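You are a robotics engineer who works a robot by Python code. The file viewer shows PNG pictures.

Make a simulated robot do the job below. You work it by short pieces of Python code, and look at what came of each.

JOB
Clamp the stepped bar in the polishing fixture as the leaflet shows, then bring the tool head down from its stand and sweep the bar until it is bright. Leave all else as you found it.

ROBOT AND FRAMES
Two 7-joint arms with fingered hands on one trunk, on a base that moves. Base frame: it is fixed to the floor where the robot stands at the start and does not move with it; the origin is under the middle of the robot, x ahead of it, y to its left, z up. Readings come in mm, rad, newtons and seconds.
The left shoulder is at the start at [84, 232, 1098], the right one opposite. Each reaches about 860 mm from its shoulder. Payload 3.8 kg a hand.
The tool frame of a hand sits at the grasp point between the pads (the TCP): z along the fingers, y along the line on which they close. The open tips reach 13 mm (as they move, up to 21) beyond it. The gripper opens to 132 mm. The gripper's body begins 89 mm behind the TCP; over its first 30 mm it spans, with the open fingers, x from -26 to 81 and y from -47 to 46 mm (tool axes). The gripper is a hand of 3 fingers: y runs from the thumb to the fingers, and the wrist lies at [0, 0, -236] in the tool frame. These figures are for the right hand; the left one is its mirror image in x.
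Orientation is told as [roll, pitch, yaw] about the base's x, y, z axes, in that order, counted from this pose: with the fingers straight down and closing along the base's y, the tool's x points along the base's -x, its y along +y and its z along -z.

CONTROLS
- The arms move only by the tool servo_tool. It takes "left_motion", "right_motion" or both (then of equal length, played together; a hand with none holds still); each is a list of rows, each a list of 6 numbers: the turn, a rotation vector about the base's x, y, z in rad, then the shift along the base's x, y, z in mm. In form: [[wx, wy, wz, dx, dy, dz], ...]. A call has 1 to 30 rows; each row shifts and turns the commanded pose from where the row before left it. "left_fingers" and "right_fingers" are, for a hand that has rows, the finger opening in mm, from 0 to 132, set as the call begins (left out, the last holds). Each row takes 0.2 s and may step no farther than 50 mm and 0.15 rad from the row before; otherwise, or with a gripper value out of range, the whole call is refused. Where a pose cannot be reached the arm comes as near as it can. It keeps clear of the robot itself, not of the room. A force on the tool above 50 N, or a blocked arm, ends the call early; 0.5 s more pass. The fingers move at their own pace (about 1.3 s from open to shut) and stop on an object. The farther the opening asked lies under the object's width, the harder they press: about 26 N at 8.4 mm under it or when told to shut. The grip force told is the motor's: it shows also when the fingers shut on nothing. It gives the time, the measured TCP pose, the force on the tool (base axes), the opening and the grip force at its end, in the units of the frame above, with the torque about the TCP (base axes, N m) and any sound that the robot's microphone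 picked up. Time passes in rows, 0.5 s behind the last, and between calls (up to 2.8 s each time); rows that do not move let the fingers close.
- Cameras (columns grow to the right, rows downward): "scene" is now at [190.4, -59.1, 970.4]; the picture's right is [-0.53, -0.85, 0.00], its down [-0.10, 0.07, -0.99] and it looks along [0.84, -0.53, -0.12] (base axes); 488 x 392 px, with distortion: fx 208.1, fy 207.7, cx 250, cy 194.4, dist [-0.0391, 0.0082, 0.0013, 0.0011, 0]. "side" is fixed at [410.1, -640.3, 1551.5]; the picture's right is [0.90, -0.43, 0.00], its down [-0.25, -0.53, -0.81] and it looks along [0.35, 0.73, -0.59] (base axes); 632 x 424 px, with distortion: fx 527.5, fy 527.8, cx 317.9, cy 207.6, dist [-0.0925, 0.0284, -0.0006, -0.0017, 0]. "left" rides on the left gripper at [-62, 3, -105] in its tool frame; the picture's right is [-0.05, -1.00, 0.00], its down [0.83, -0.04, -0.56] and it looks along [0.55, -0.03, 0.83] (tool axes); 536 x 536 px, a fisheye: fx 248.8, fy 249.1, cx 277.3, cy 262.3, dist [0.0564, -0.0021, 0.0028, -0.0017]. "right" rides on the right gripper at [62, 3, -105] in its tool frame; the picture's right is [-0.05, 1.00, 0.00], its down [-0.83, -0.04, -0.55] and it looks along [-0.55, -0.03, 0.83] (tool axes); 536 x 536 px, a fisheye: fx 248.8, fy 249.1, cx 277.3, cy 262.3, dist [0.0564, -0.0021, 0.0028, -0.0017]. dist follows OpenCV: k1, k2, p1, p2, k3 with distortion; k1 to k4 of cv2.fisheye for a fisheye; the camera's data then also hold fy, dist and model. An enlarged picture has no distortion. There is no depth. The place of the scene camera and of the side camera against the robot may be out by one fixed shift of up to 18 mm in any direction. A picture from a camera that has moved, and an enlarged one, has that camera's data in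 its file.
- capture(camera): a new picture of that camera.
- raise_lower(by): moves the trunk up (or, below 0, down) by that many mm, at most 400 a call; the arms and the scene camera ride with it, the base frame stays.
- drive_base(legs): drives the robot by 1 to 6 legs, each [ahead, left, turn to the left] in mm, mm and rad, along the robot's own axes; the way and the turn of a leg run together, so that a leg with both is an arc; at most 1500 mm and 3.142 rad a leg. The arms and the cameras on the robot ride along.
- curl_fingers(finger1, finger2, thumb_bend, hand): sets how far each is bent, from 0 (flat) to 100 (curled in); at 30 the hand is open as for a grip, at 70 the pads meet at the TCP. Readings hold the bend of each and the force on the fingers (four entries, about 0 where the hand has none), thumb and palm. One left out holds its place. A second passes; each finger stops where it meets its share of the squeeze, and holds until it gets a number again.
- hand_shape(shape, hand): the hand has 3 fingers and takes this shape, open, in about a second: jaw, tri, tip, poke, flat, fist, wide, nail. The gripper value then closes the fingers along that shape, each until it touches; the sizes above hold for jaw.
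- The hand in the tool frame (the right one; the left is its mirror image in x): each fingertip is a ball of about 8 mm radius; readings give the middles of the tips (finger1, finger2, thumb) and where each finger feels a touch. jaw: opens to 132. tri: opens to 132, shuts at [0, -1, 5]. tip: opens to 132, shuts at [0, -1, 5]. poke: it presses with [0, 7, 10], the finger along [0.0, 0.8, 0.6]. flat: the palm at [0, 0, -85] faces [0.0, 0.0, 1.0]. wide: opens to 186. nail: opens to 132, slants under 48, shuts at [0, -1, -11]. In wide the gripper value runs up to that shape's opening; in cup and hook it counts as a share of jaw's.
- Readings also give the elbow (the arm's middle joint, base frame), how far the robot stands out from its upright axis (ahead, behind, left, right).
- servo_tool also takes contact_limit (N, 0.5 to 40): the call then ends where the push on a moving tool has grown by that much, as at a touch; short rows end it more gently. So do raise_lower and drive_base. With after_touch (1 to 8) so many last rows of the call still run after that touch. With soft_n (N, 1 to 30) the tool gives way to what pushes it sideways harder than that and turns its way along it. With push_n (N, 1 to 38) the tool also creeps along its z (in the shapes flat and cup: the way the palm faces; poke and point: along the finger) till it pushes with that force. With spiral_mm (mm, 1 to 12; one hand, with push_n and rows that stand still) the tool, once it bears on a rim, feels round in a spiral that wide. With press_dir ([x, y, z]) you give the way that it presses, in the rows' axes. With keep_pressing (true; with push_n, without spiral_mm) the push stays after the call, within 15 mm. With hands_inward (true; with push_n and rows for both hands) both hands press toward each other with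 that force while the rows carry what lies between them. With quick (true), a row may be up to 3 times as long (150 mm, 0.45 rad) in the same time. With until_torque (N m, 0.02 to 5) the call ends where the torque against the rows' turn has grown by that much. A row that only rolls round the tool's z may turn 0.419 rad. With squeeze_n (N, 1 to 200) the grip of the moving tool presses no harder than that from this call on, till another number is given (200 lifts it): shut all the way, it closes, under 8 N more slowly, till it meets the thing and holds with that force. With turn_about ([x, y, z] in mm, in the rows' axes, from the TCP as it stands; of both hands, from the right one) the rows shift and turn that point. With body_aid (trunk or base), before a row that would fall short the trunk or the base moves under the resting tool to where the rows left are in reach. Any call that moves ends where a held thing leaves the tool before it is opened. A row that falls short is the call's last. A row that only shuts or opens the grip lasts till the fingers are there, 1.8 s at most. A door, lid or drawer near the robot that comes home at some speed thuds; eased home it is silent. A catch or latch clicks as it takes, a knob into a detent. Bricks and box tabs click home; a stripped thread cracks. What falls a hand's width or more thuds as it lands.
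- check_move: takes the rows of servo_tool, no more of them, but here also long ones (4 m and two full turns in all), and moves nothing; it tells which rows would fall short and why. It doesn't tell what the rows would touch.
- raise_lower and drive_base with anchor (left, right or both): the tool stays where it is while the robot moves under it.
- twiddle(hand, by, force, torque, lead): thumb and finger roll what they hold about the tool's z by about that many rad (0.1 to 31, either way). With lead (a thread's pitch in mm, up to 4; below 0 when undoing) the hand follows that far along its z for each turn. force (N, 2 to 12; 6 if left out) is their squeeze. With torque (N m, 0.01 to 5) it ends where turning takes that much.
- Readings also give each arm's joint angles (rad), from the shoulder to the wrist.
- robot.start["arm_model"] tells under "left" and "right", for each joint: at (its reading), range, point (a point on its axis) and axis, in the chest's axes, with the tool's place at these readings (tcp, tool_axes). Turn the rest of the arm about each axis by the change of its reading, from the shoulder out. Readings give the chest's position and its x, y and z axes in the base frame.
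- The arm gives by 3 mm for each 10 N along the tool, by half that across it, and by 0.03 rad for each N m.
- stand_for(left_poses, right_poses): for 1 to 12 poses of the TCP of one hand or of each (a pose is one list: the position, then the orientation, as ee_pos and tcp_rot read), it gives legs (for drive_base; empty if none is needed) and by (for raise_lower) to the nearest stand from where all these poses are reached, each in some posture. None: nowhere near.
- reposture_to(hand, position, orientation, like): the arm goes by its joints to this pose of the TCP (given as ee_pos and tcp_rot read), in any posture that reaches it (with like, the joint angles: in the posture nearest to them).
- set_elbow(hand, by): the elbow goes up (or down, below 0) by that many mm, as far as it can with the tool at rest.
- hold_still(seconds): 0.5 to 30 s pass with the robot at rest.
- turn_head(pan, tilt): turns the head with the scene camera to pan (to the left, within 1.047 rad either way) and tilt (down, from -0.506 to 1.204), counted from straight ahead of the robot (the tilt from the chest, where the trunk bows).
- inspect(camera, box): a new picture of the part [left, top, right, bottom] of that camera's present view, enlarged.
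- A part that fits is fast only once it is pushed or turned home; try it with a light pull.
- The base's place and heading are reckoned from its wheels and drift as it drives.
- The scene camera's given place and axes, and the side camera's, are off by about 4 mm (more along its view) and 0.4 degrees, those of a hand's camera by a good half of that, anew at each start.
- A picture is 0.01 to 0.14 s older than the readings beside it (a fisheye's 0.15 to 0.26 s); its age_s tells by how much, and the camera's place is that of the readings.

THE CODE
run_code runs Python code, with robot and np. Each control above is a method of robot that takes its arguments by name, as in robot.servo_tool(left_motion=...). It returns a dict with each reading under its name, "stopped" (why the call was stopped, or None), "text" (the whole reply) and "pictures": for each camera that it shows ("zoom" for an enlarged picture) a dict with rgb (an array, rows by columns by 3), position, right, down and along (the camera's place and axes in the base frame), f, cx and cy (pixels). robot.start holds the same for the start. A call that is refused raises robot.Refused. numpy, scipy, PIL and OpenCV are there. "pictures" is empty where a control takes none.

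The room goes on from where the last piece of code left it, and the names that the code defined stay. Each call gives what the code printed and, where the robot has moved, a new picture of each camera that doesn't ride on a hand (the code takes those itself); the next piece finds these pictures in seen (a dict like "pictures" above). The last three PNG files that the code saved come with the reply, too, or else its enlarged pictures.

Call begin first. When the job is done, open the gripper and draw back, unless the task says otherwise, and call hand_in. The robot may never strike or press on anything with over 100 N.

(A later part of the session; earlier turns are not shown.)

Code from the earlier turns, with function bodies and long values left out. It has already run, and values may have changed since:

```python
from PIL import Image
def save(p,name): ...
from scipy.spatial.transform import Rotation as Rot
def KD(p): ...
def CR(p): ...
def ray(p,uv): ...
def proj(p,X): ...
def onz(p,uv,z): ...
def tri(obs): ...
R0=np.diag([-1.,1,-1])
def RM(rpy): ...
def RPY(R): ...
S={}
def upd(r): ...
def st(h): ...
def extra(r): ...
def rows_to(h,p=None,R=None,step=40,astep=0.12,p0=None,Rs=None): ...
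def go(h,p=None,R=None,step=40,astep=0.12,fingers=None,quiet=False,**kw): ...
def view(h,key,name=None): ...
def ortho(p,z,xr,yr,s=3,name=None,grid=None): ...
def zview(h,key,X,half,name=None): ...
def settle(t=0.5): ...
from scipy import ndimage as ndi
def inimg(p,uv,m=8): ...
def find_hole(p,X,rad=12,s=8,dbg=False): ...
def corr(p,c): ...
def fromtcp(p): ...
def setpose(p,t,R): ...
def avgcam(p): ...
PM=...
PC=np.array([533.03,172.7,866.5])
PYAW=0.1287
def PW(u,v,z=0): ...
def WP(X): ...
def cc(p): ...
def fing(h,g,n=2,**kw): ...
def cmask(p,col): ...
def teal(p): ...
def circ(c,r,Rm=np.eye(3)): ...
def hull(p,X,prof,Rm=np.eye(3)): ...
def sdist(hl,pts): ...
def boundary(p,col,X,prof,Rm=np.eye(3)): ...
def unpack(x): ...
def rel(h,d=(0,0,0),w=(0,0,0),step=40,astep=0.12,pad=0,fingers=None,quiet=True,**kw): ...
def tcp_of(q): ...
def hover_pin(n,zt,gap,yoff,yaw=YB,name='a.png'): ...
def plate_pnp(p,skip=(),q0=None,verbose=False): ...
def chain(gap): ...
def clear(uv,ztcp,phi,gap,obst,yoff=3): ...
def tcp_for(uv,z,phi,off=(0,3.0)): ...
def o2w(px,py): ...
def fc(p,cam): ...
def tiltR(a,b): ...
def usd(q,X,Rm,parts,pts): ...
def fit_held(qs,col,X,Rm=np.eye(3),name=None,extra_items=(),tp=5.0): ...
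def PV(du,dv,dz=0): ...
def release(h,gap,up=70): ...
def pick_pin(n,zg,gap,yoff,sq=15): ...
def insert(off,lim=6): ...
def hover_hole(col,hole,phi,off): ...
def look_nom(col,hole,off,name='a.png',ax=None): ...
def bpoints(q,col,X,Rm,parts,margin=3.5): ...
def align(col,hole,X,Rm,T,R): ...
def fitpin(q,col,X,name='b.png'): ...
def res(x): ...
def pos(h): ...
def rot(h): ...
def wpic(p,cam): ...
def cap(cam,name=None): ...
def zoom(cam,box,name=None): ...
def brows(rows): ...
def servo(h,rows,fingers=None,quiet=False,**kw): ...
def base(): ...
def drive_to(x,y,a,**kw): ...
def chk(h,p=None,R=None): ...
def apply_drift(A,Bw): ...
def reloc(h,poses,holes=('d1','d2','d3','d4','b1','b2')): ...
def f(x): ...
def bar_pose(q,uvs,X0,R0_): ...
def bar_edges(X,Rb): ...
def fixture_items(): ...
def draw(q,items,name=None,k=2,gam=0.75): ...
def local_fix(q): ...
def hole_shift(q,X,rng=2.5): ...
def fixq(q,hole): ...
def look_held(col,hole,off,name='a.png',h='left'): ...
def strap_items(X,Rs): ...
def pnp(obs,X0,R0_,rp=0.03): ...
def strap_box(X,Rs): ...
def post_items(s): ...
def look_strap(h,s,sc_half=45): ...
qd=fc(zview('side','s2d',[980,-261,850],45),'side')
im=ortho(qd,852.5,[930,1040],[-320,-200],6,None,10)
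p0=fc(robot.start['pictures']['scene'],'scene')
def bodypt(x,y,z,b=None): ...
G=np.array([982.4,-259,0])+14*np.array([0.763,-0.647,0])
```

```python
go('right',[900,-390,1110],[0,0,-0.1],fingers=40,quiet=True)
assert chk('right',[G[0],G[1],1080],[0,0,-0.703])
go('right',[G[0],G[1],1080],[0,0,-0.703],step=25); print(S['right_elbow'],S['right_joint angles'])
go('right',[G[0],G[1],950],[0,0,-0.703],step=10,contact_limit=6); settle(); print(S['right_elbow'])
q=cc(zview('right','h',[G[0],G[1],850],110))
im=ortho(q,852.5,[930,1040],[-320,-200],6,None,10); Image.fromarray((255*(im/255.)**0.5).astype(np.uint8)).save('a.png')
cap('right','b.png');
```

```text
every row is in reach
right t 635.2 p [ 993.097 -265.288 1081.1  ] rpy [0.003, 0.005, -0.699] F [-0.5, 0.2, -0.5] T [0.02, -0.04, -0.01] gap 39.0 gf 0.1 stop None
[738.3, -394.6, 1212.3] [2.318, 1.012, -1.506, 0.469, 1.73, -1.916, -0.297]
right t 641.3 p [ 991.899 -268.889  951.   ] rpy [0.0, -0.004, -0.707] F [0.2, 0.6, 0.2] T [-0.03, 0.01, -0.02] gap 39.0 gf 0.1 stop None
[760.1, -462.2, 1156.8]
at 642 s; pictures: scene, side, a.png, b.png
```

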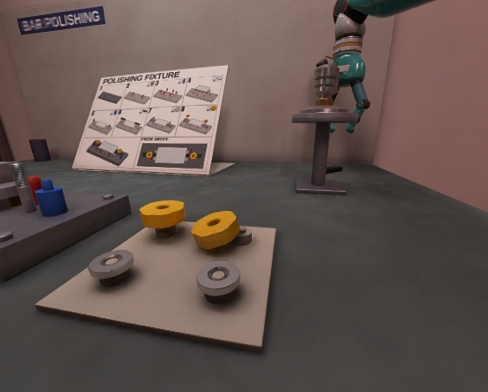

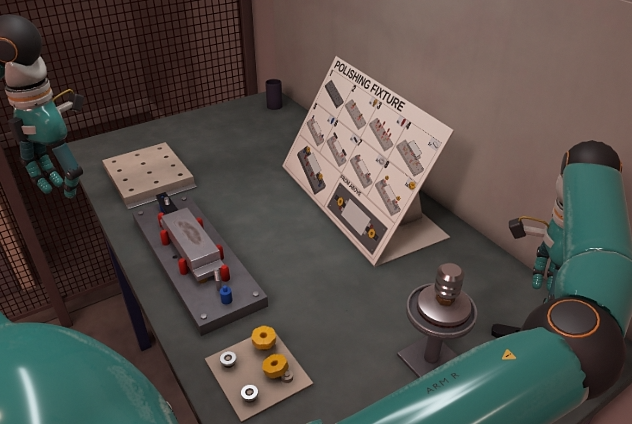

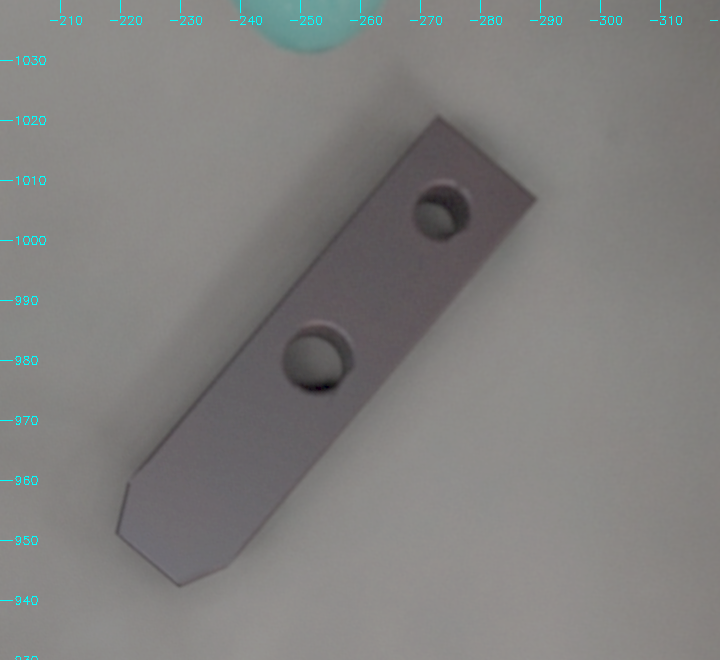

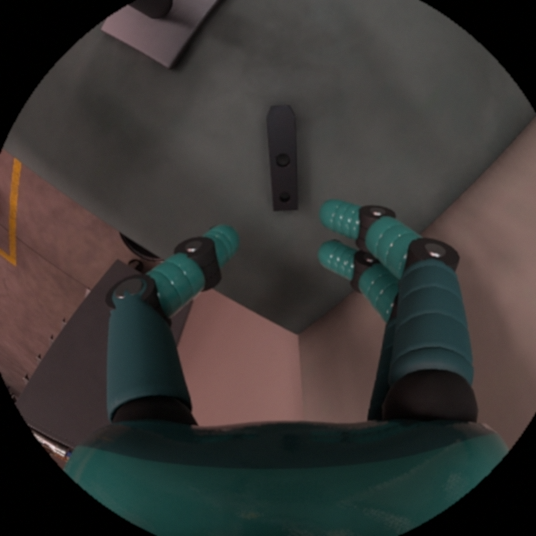

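```python
Ys=np.arctan2(-20.5,24.6); Rs=Rot.from_euler('z',Ys).as_matrix(); Xs=np.array([980.4,-253,852.5]); G=Xs+14.5*Rs[:,0]; Rg=RM([0,0,Ys]); T,R=tcp_of(q)
r=rel('right',np.r_[G[:2],872]-T,Rot.from_matrix(Rg@R.T).as_rotvec(),step=5,fingers=34,contact_limit=5); assert not r['stopped']; settle()
q=cc(zview('right','h',[G[0],G[1],850],130)); T,R=tcp_of(q); print(T,G,RPY(R),Ys,S['right_elbow'])
draw(q,strap_items(Xs,Rs)+[(circ([T[0],T[1],852.5],1),(255,0,0))],'a.png',gam=0.5);
```

```text
[ 991.508 -263.719  871.276] [ 991.539 -262.283  852.5  ] [ 0.005 -0.001 -0.699] -0.6947382761967031 [764.6, -461.8, 1128.1]
at 646 s; pictures: scene, side, a.png
```

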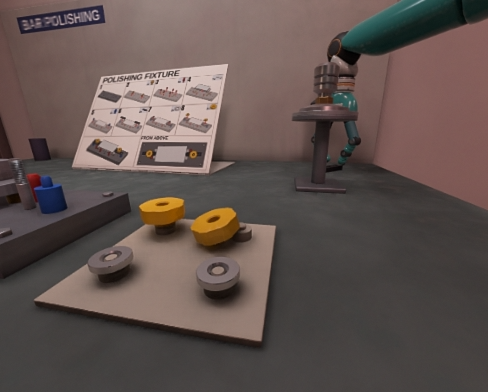

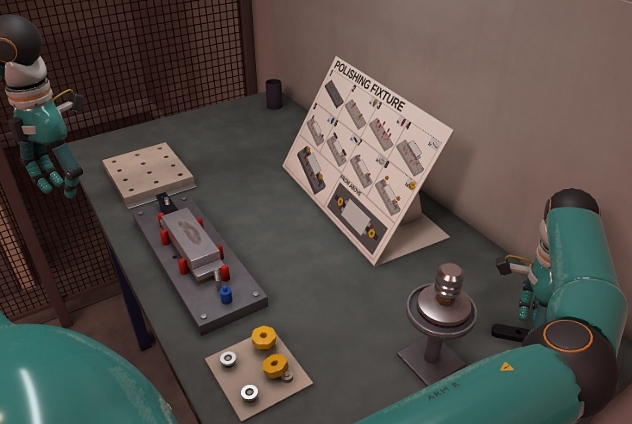

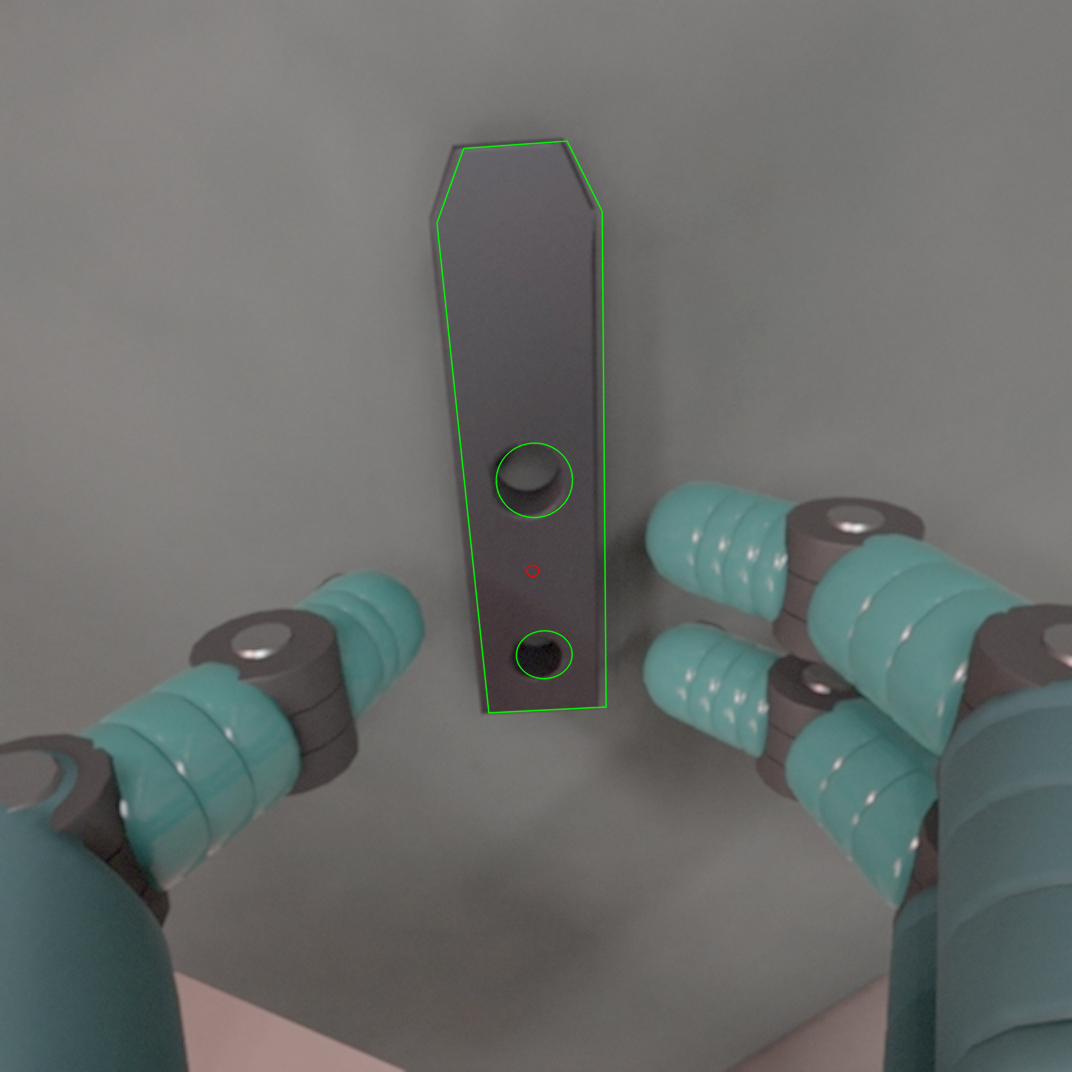

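```python
r=servo('right',[[0,0,0,0,0,-2.5]]*10,contact_limit=3); assert pos('right')[2]<857
rel('right',[0,0,0.6]); fing('right',0,1,squeeze_n=20); settle(); print(S['right_fingertips'],S['right_finger forces'])
servo('right',[[0,0,0,0,0,4]]*10+[[0]*6]*3); print(S['right_fingertips'],S['right_finger forces'])
q=cc(zview('right','st2',pos('right')+[0,0,0],150)); draw(q,[],'a.png',gam=0.5);
```

```text
right t 648.2 p [ 990.896 -262.989  854.4  ] rpy [0.007, -0.001, -0.7] F [-0.2, 0.1, 0.7] T [0.01, 0.01, -0.02] gap 33.7 gf 0.1 stop stopped in row 9 (right hand): the force on the tool changed by as much as was asked; the commanded pose now lies on the row's line, as far along as the tool got
right t 650.0 p [ 992.097 -264.289  854.4  ] rpy [0.005, 0.0, -0.7] F [-0.4, 0.4, 0.4] T [0.01, 0.01, 0.0] gap 17.8 gf 19.6 stop None
[[12.2, 16.4, 5.0], [-11.8, 17.1, 5.4], [0.5, -16.9, 3.9]] [8.8, 9.5, 0.0, 0.0, 18.5, 0.0]
right t 653.1 p [ 991.595 -261.489  896.7  ] rpy [0.007, -0.001, -0.7] F [0.4, 0.1, -1.3] T [-0.02, -0.02, 0.0] gap 17.9 gf 20.6 stop None
[[12.2, 16.4, 5.0], [-11.8, 17.1, 5.4], [0.5, -16.9, 3.9]] [9.0, 9.6, 0.0, 0.0, 18.5, 0.0]
at 653 s; pictures: scene, side, a.png
```

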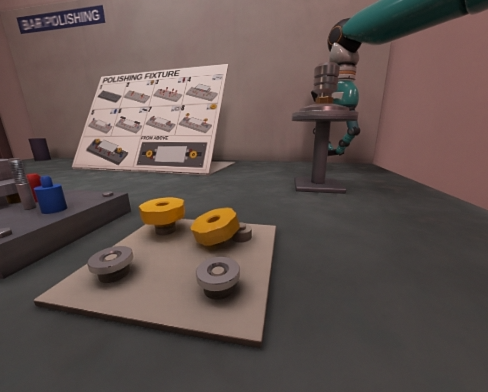

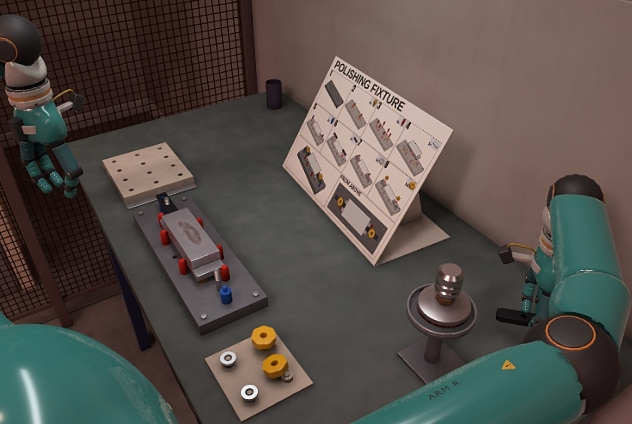

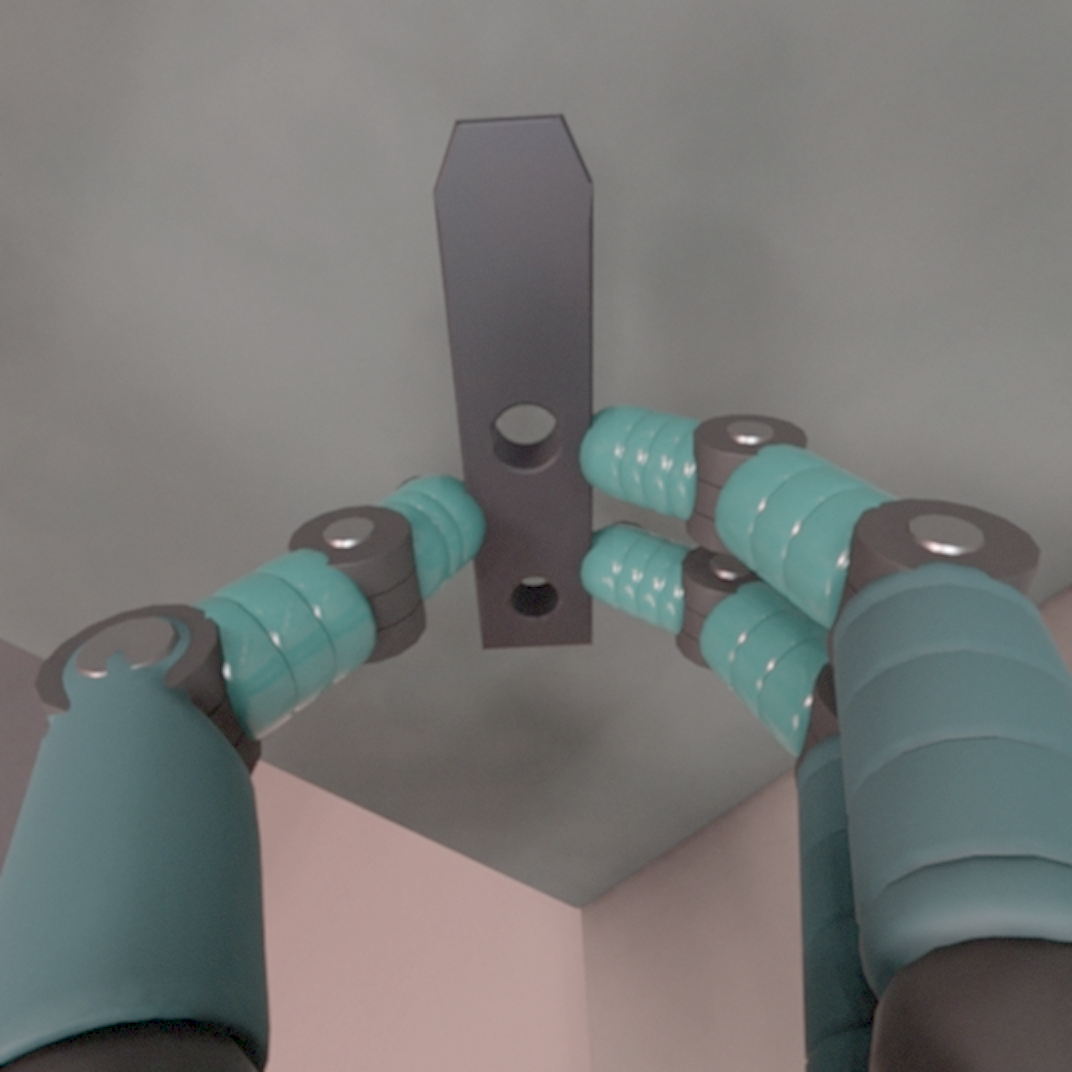

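```python
P=[(44,11,0),(44,-11,0),(-44,6.8,0),(-44,-6.8,0),(-36,11,0),(-36,-11,0),(32,0,0),(0,0,0)]
U=(np.array([(592,643),(483,648),(562,114),(456,120),(593,184),(434,191),(534,597),(525,437)])-0.5)/2
T,R=tcp_of(q); X,Rs=pnp([(q,P,U)],T+R@[14,0,2],R@R0,rp=0.015)
ST=(R.T@(X-T),R.T@Rs); print(ST[0],Rot.from_matrix(R0@ST[1]).as_rotvec())
go('right',[992,-265,1085],step=20,quiet=True)
go('right',[900,-390,1110],[0,0,-0.1],step=30,quiet=True)
assert chk('right',bodypt(360,-330,1110),[0,0,0.3])
go('right',bodypt(360,-330,1110),[0,0,0.3],step=30); print(S['right_joint angles'])
drive_to(160,-300,0.6); drive_to(160,-300,0.128); drive_to(140,0,0.128)
st('right'); st('left')
```

```text
rms 0.36
[15.346 -0.375  1.025] [-0.001 -0.008 -0.007]
every row is in reach
right t 658.8 p [ 722.761 -372.05  1110.   ] rpy [-0.004, -0.004, 0.301] F [0.1, -0.4, -3.2] T [-0.03, -0.05, -0.02] gap 17.8 gf 19.9 stop None
[2.471, 1.784, -1.286, 2.014, 2.185, -2.002, -0.361]
base [ 169.215 -295.281    0.605] None []
base [ 155.319 -301.989    0.142] None []
base [141.038   1.002   0.125] None []
right t 666.5 p [ 534.109 -284.563 1110.7  ] rpy [-0.001, 0.001, -0.177] F [0.2, 0.4, -1.9] T [-0.01, -0.04, 0.03] gap 17.2 gf 20.4 stop None
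left t 666.5 p [ 439.419  367.381 1080.2  ] rpy [0.001, 0.002, 0.133] F [-0.4, -0.6, 0.4] T [0.03, 0.01, 0.04] gap 28.1 gf 0.0 stop None
at 666 s; pictures: scene, side
```

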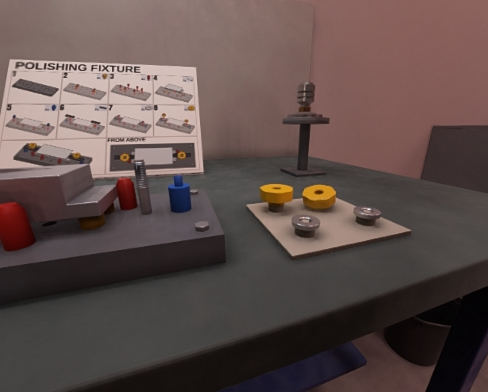

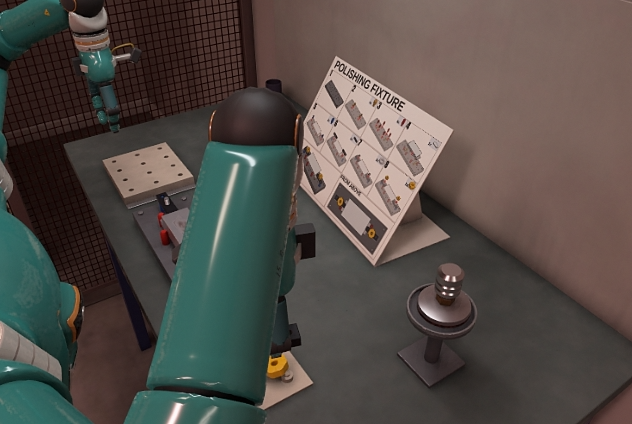

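```python
def reloc2(h,poses,pins=('r1','r2','r3','r4','r5','r6')):
    A=[];Bw=[]
    for p_,y_ in poses:
        go(h,p_,[0,0,y_],quiet=True); settle(); q=cc(zview(h,'rl',PW(*WP(p_)[:2],20),135))
        lab,k=ndi.label(ndi.binary_opening(cmask(q,'R'),iterations=2)); cs=[onz(q,np.array(ndi.center_of_mass(lab==j))[::-1],PC[2]+20) for j in range(1,k+1) if (lab==j).sum()>150]
        ds=[min((c-PW(*PM[n],20) for n in pins),key=np.linalg.norm) for c in cs]; d0=np.median(ds,0); d0[2]=0; print('coarse',d0,len(cs))
        for n in ('d1','d2'):
            f=find_hole(q,PW(*PM[n])+d0,rad=12)
            if f: A.append(f[0]); Bw.append(PW(*PM[n])); print('   ',n,f[0]-PW(*PM[n]))
        for n in pins:
            X=PW(*PM[n])+d0
            if not inimg(q,proj(q,X+[0,0,30]),25): continue
            try: Y,e=fitpin(q,'R',X,name=None)
            except Exception as ex: continue
            print('   ',n,Y-PW(*PM[n]),round(e,2))
            if e<0.3: A.append(Y); Bw.append(PW(*PM[n]))
    A=np.array(A);Bw=np.array(Bw); dd=A-Bw; ok=np.linalg.norm(dd-np.median(dd,0),axis=1)<2.2
    apply_drift(A[ok],Bw[ok])
fing('left',110,3,quiet=True)
reloc2('left',[(PW(20,0,150),0.13),(PW(0,0,150),-1.44),(PW(10,0,150),1.2)])
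go('left',[480,420,1060],[0,0,0.3],quiet=True);
```

```text
coarse [-5.592  6.699  0.   ] 4
    d1 [-6.239  6.772  0.   ]
    r1 [-8.663  5.524  0.   ] 0.88
    r2 [-7.161  7.343  0.   ] 0.14
    r3 [-7.657  5.561  0.   ] 0.21
    r4 [-5.713  7.221  0.   ] 0.27
    r5 [-5.319  5.654  0.   ] 0.19
    r6 [-4.001  6.781  0.   ] 0.15
coarse [-6.837  5.591  0.   ] 6
    d1 [-6.152  6.587  0.   ]
    r1 [-8.836  5.004  0.   ] 0.13
    r2 [-7.109  6.514  0.   ] 0.39
    r3 [-8.324  5.507  0.   ] 0.14
    r4 [-5.661  6.434  0.   ] 0.26
    r5 [-5.242  5.088  0.   ] 0.13
    r6 [-4.204  6.829  0.   ] 0.17
coarse [-8.523  5.538  0.   ] 6
    d1 [-7.547  7.103  0.   ]
    r1 [-9.323  5.227  0.   ] 0.1
    r2 [-7.867  7.322  0.   ] 0.16
    r3 [-8.42   6.044  0.   ] 0.15
    r4 [-7.493  7.7    0.   ] 0.45
    r5 [-6.478  5.937  0.   ] 0.12
    r6 [-6.159  7.818  0.   ] 0.16
drift: shift at plate [ 6.415 -6.551] rot -0.0179 res 1.2780968968219213 14
at 682 s; pictures: scene, side, 1186_zoom.png, 1190_zoom.png, 1194_zoom.png
```

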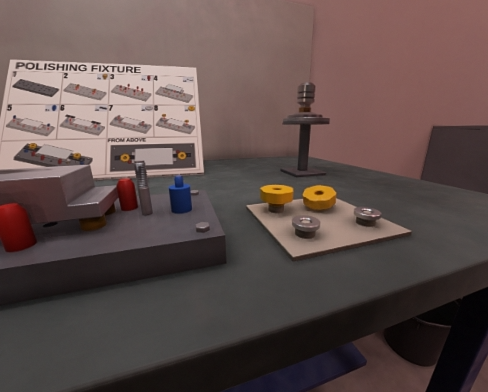

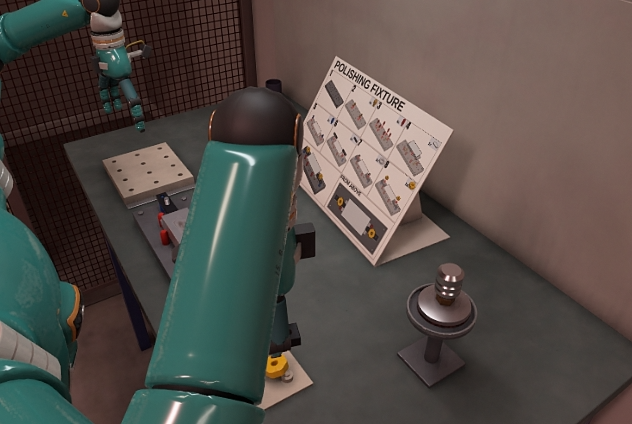

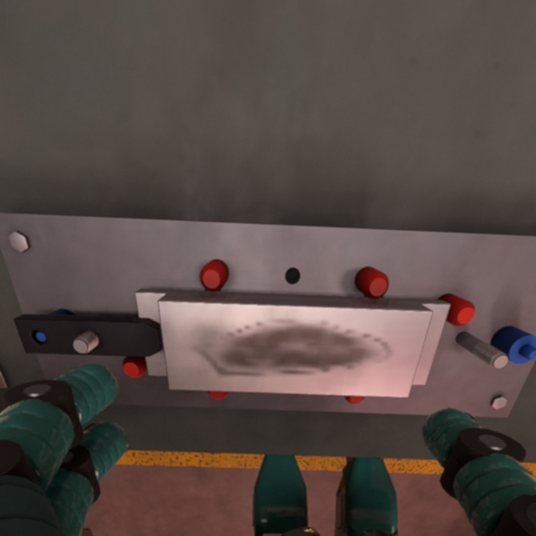

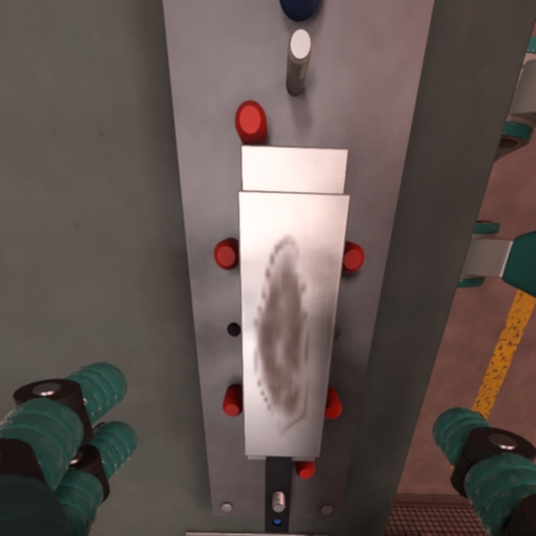

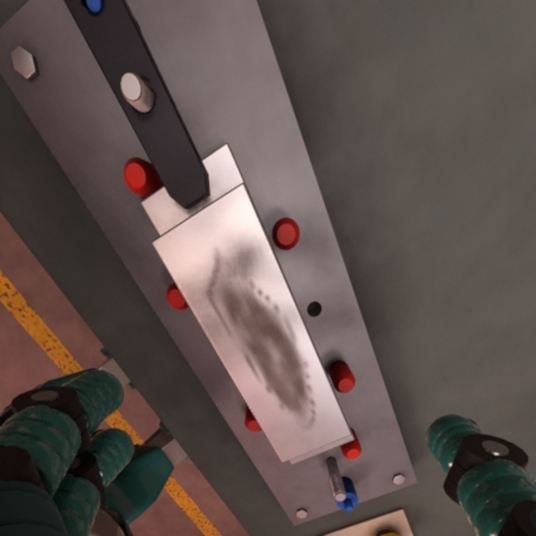

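```python
RsR=Rot.from_euler('z',PYAW-np.pi/2).as_matrix(); Rt=RsR@ST[1].T; print(RPY(Rt))
assert chk('right',PW(-128,0,110)-Rt@ST[0],Rt)
go('right',PW(-128,0,130)-Rt@ST[0],Rt,step=30,quiet=True); go('right',PW(-128,0,51+12+6)-Rt@ST[0],Rt,step=10,contact_limit=4); settle()
upd(robot.turn_head(pan=-0.1,tilt=0.15))
X,Rs=look_strap('right',-1,70)
```

```text
[ 0.001  0.008 -1.435]
every row is in reach
right t 687.3 p [552.003  29.926 937.7  ] rpy [0.002, 0.006, -1.415] F [-0.6, 0.1, -1.7] T [-0.01, -0.01, 0.02] gap 17.9 gf 19.7 stop None
hole [-127.36    -0.358   57.891] heel [-159.359   -0.215   57.945] normal [-0.001  0.002  1.   ]
at 689 s; pictures: scene, side, a.png, b.png, c.png
```

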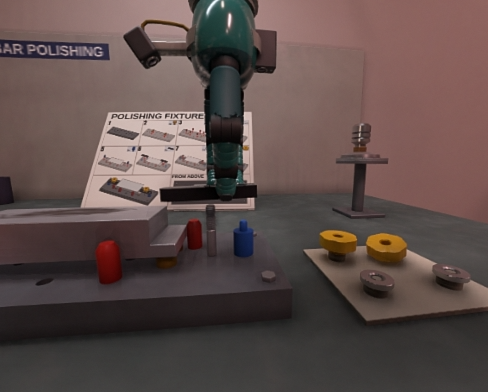

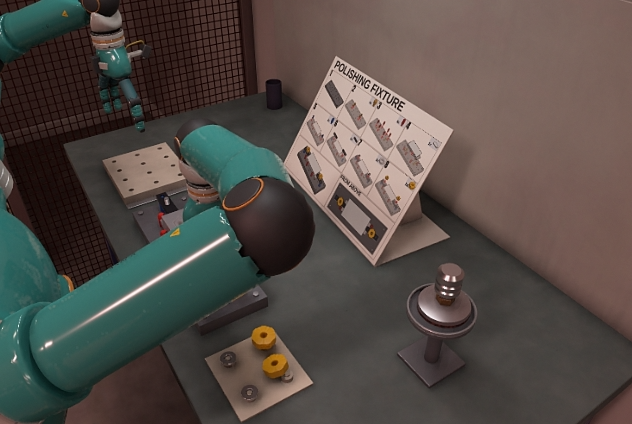

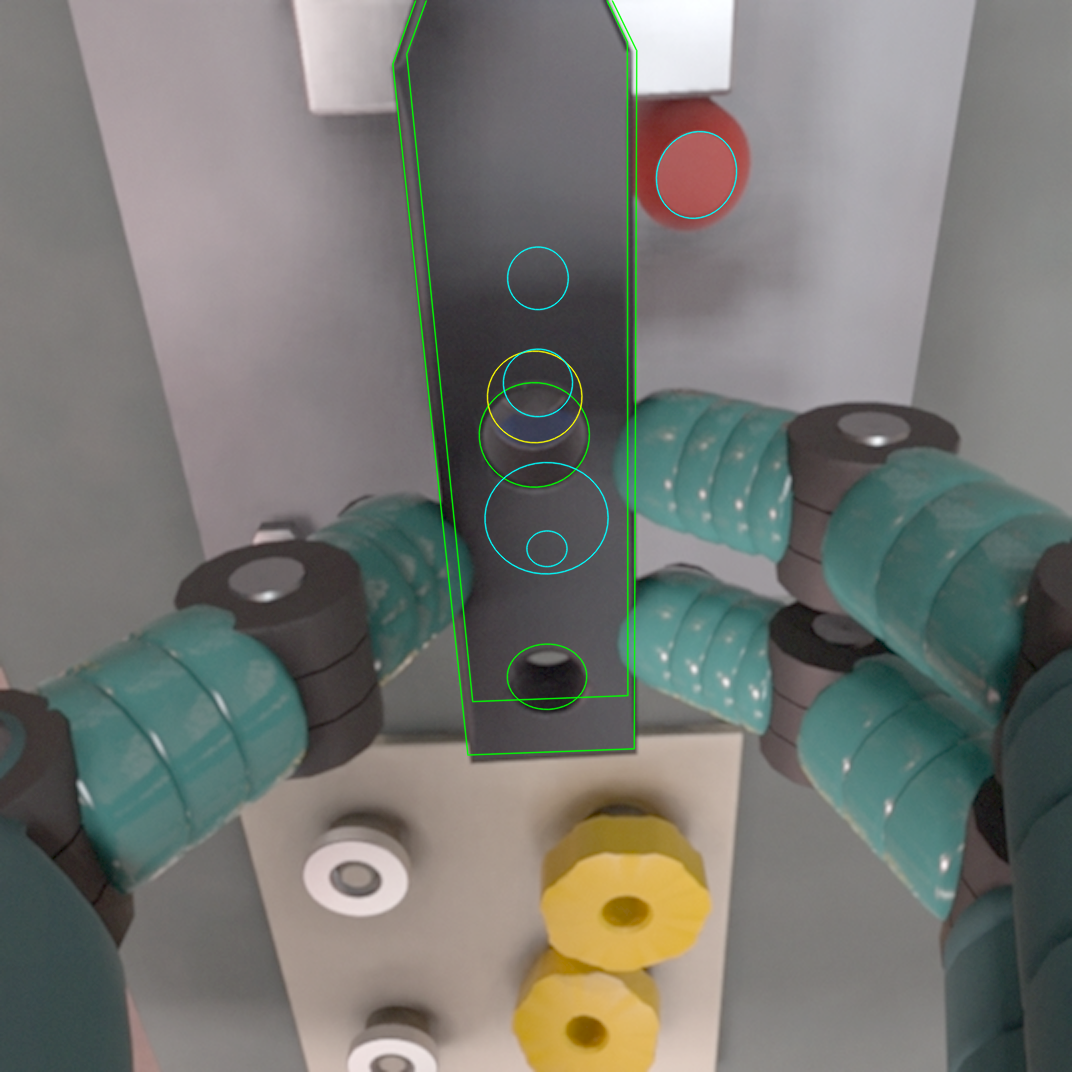

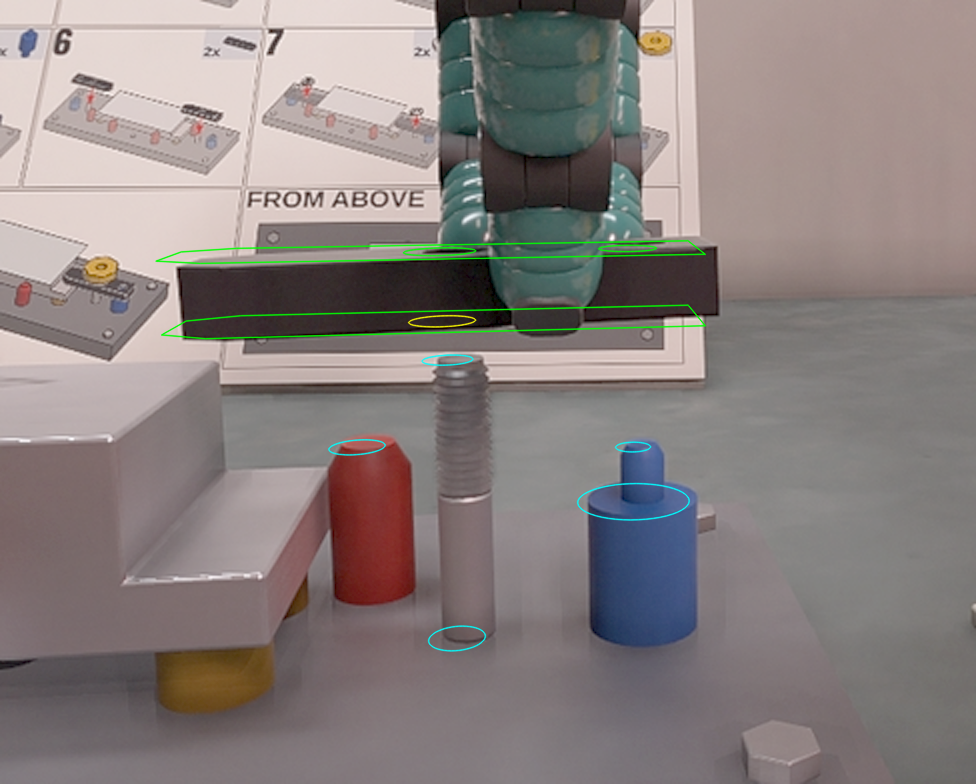

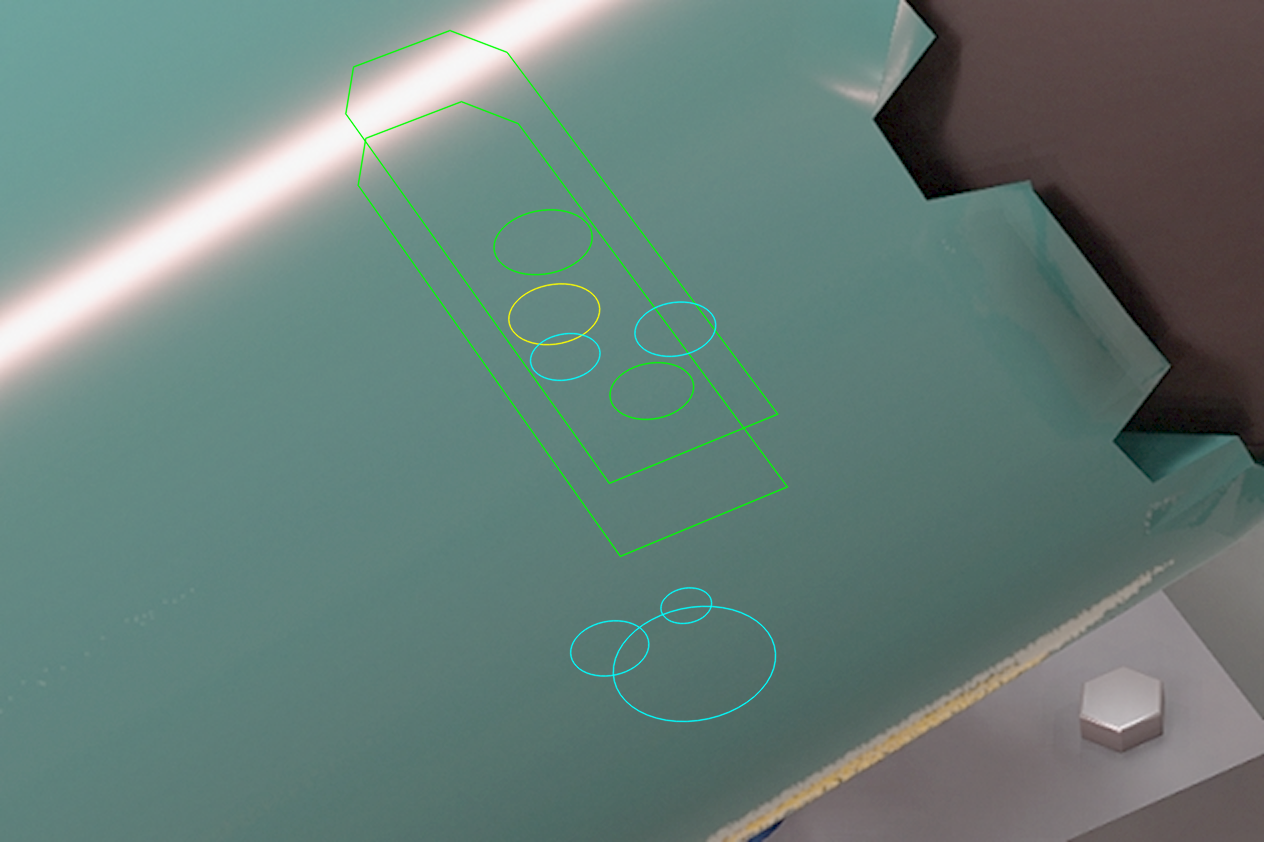

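```python
rel('right',PV(0,0.3,-3),0.02*np.array([np.cos(PYAW),np.sin(PYAW),0]),turn_about=[-2,15,-13])
r=servo('right',[[0,0,0,0,0,-1.5]]*24,contact_limit=4)
X,Rs=look_strap('right',-1,70)
```

```text
right t 695.0 p [552.922  31.011 903.7  ] rpy [0.002, 0.033, -1.411] F [-0.1, -0.5, -0.9] T [-0.05, 0.02, 0.02] gap 18.3 gf 20.5 stop stopped in row 22 (right hand): the force on the tool changed by as much as was asked; the commanded pose now lies on the row's line, as far along as the tool got
hole [-126.782    0.864   24.379] heel [-158.771    1.029   23.55 ] normal [ 0.005 -0.026  1.   ]
at 695 s; pictures: scene, side, a.png, b.png, c.png
```

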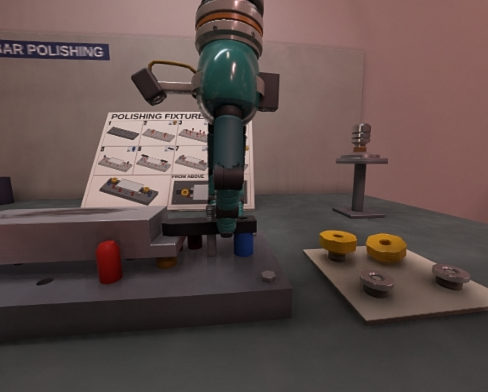

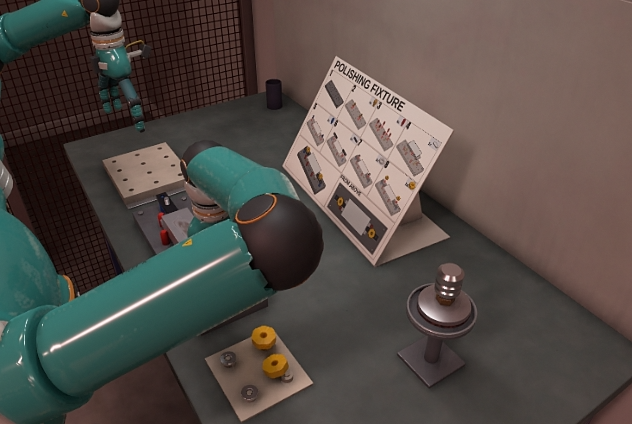

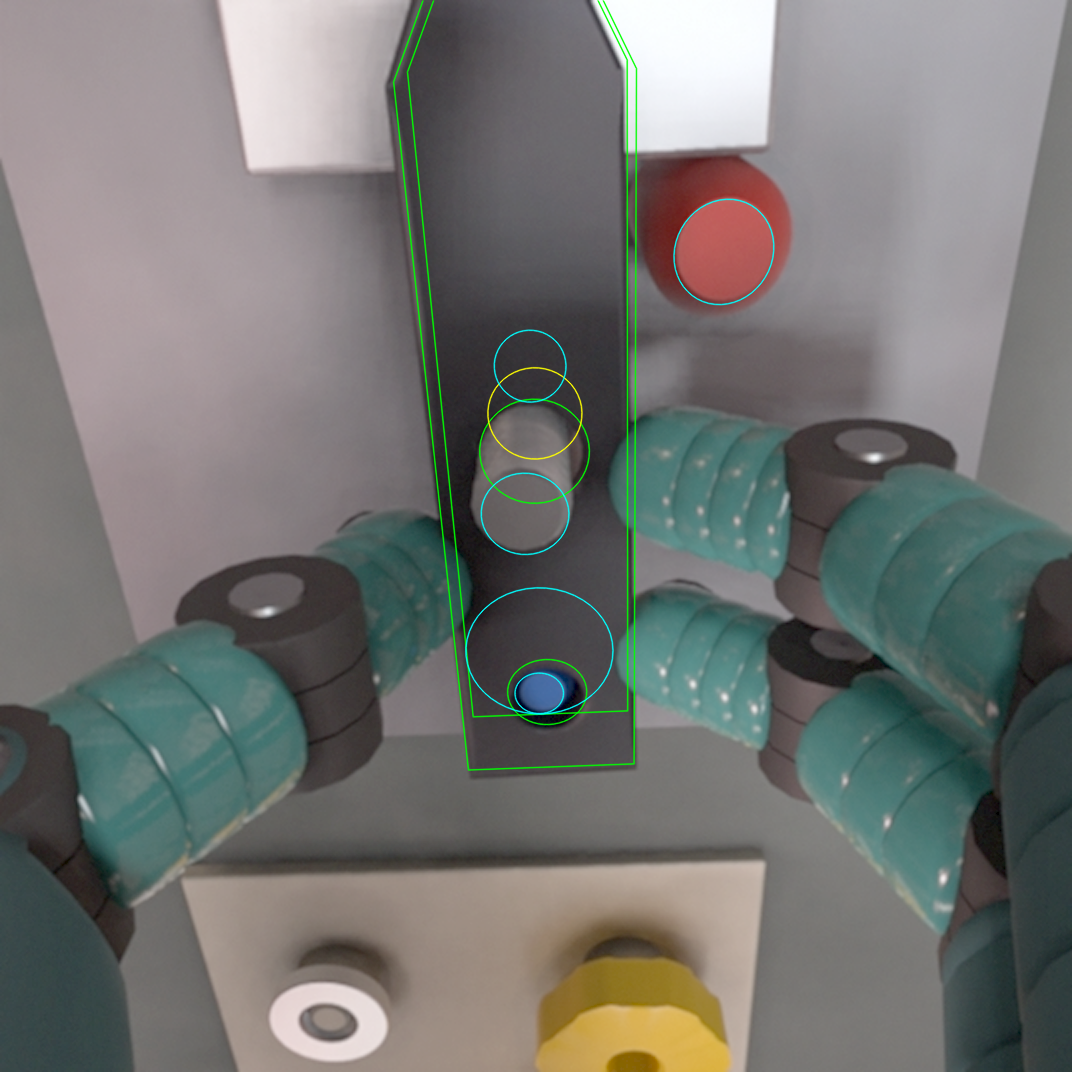

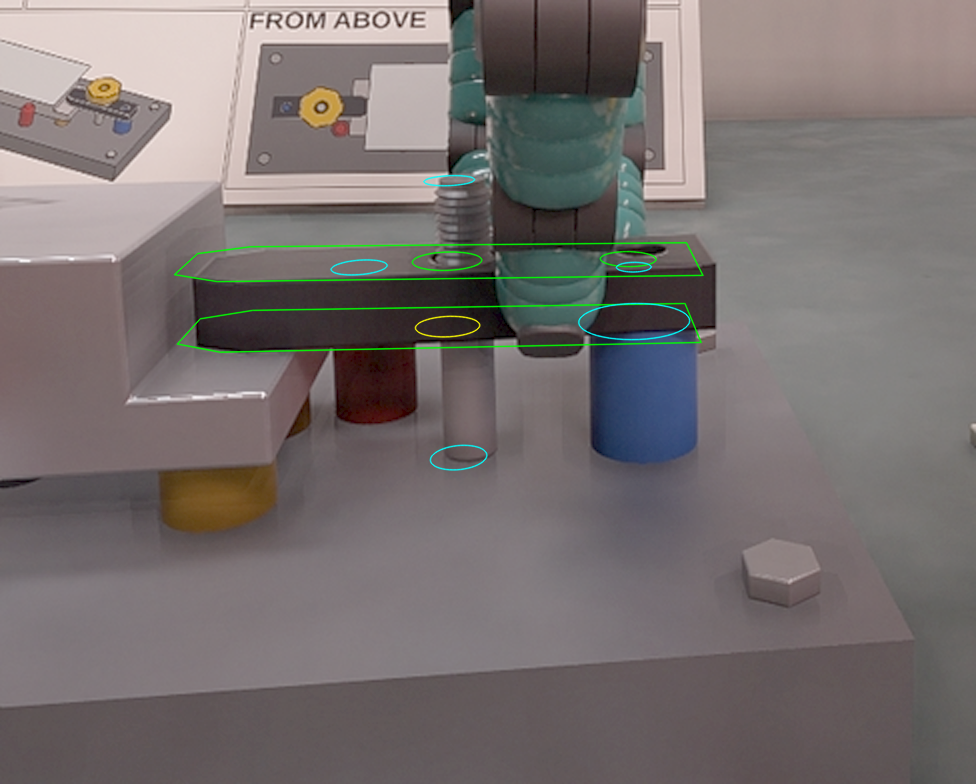

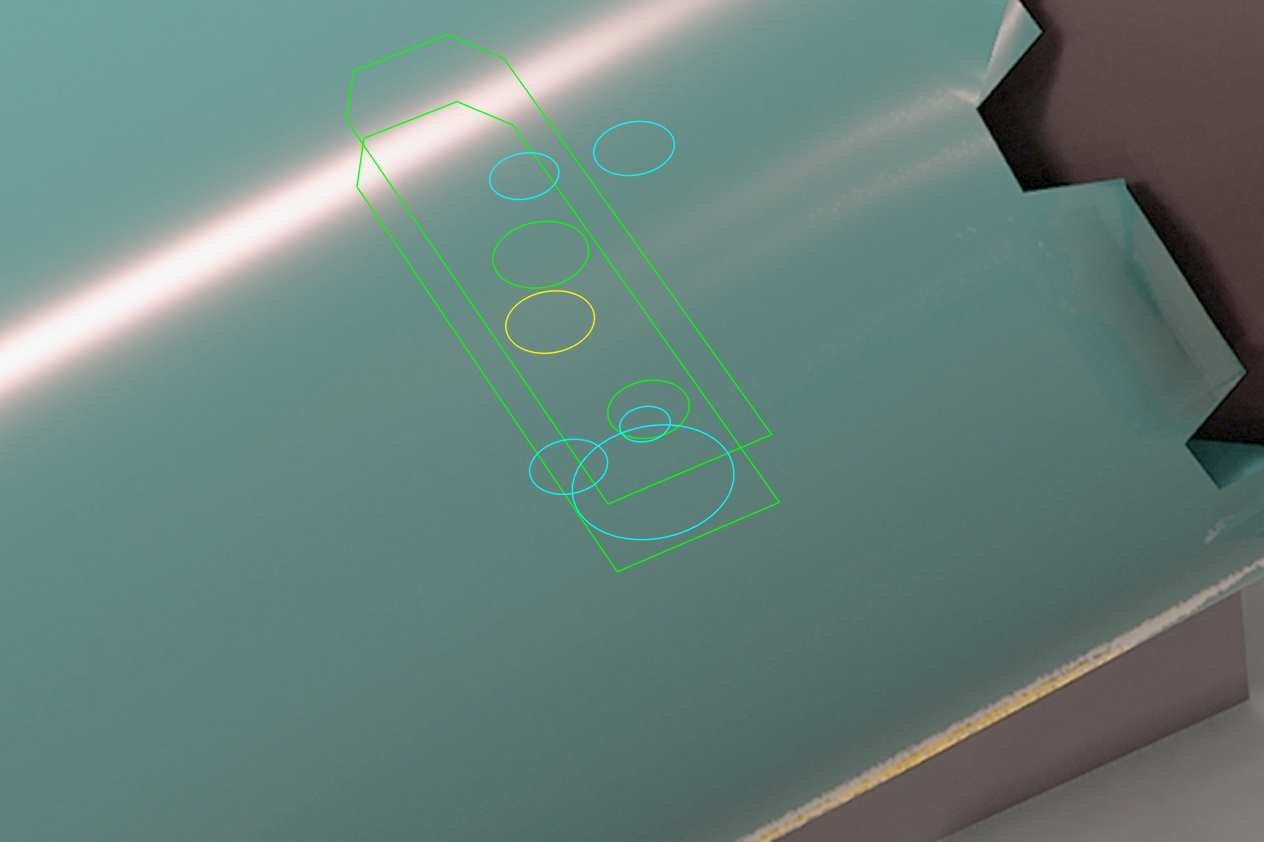

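```python
release('right',28,70)
zview('scene',None,PW(-128,0,30),70,'c.png')
go('right',[548,-135,950],[0,0,-1.44],fingers=100,quiet=True); settle()
qa=cc(zview('right','w1',[548,-135,860],100)); 
go('right',[560,-135,950],[0,0,0.128],quiet=True); settle()
qb=cc(zview('right','w2',[548,-135,860],100)); 
go('right',[548,-130,950],[0,0,1.6],quiet=True); settle()
qc=cc(zview('right','w3',[548,-135,860],100)); 
Image.fromarray(np.hstack([draw(x,[],k=1) for x in(qa,qb,qc)])).save('a.png')
upd(robot.turn_head(pan=-0.65,tilt=0.3)); go('right',[560,-150,1020],[0,0,0.128],quiet=True)
qs=fc(zview('scene','w4',[548,-135,855],62),'scene'); draw(qs,[],'b.png',k=3);
```

```text
at 713 s; pictures: scene, side, c.png, a.png, b.png
```

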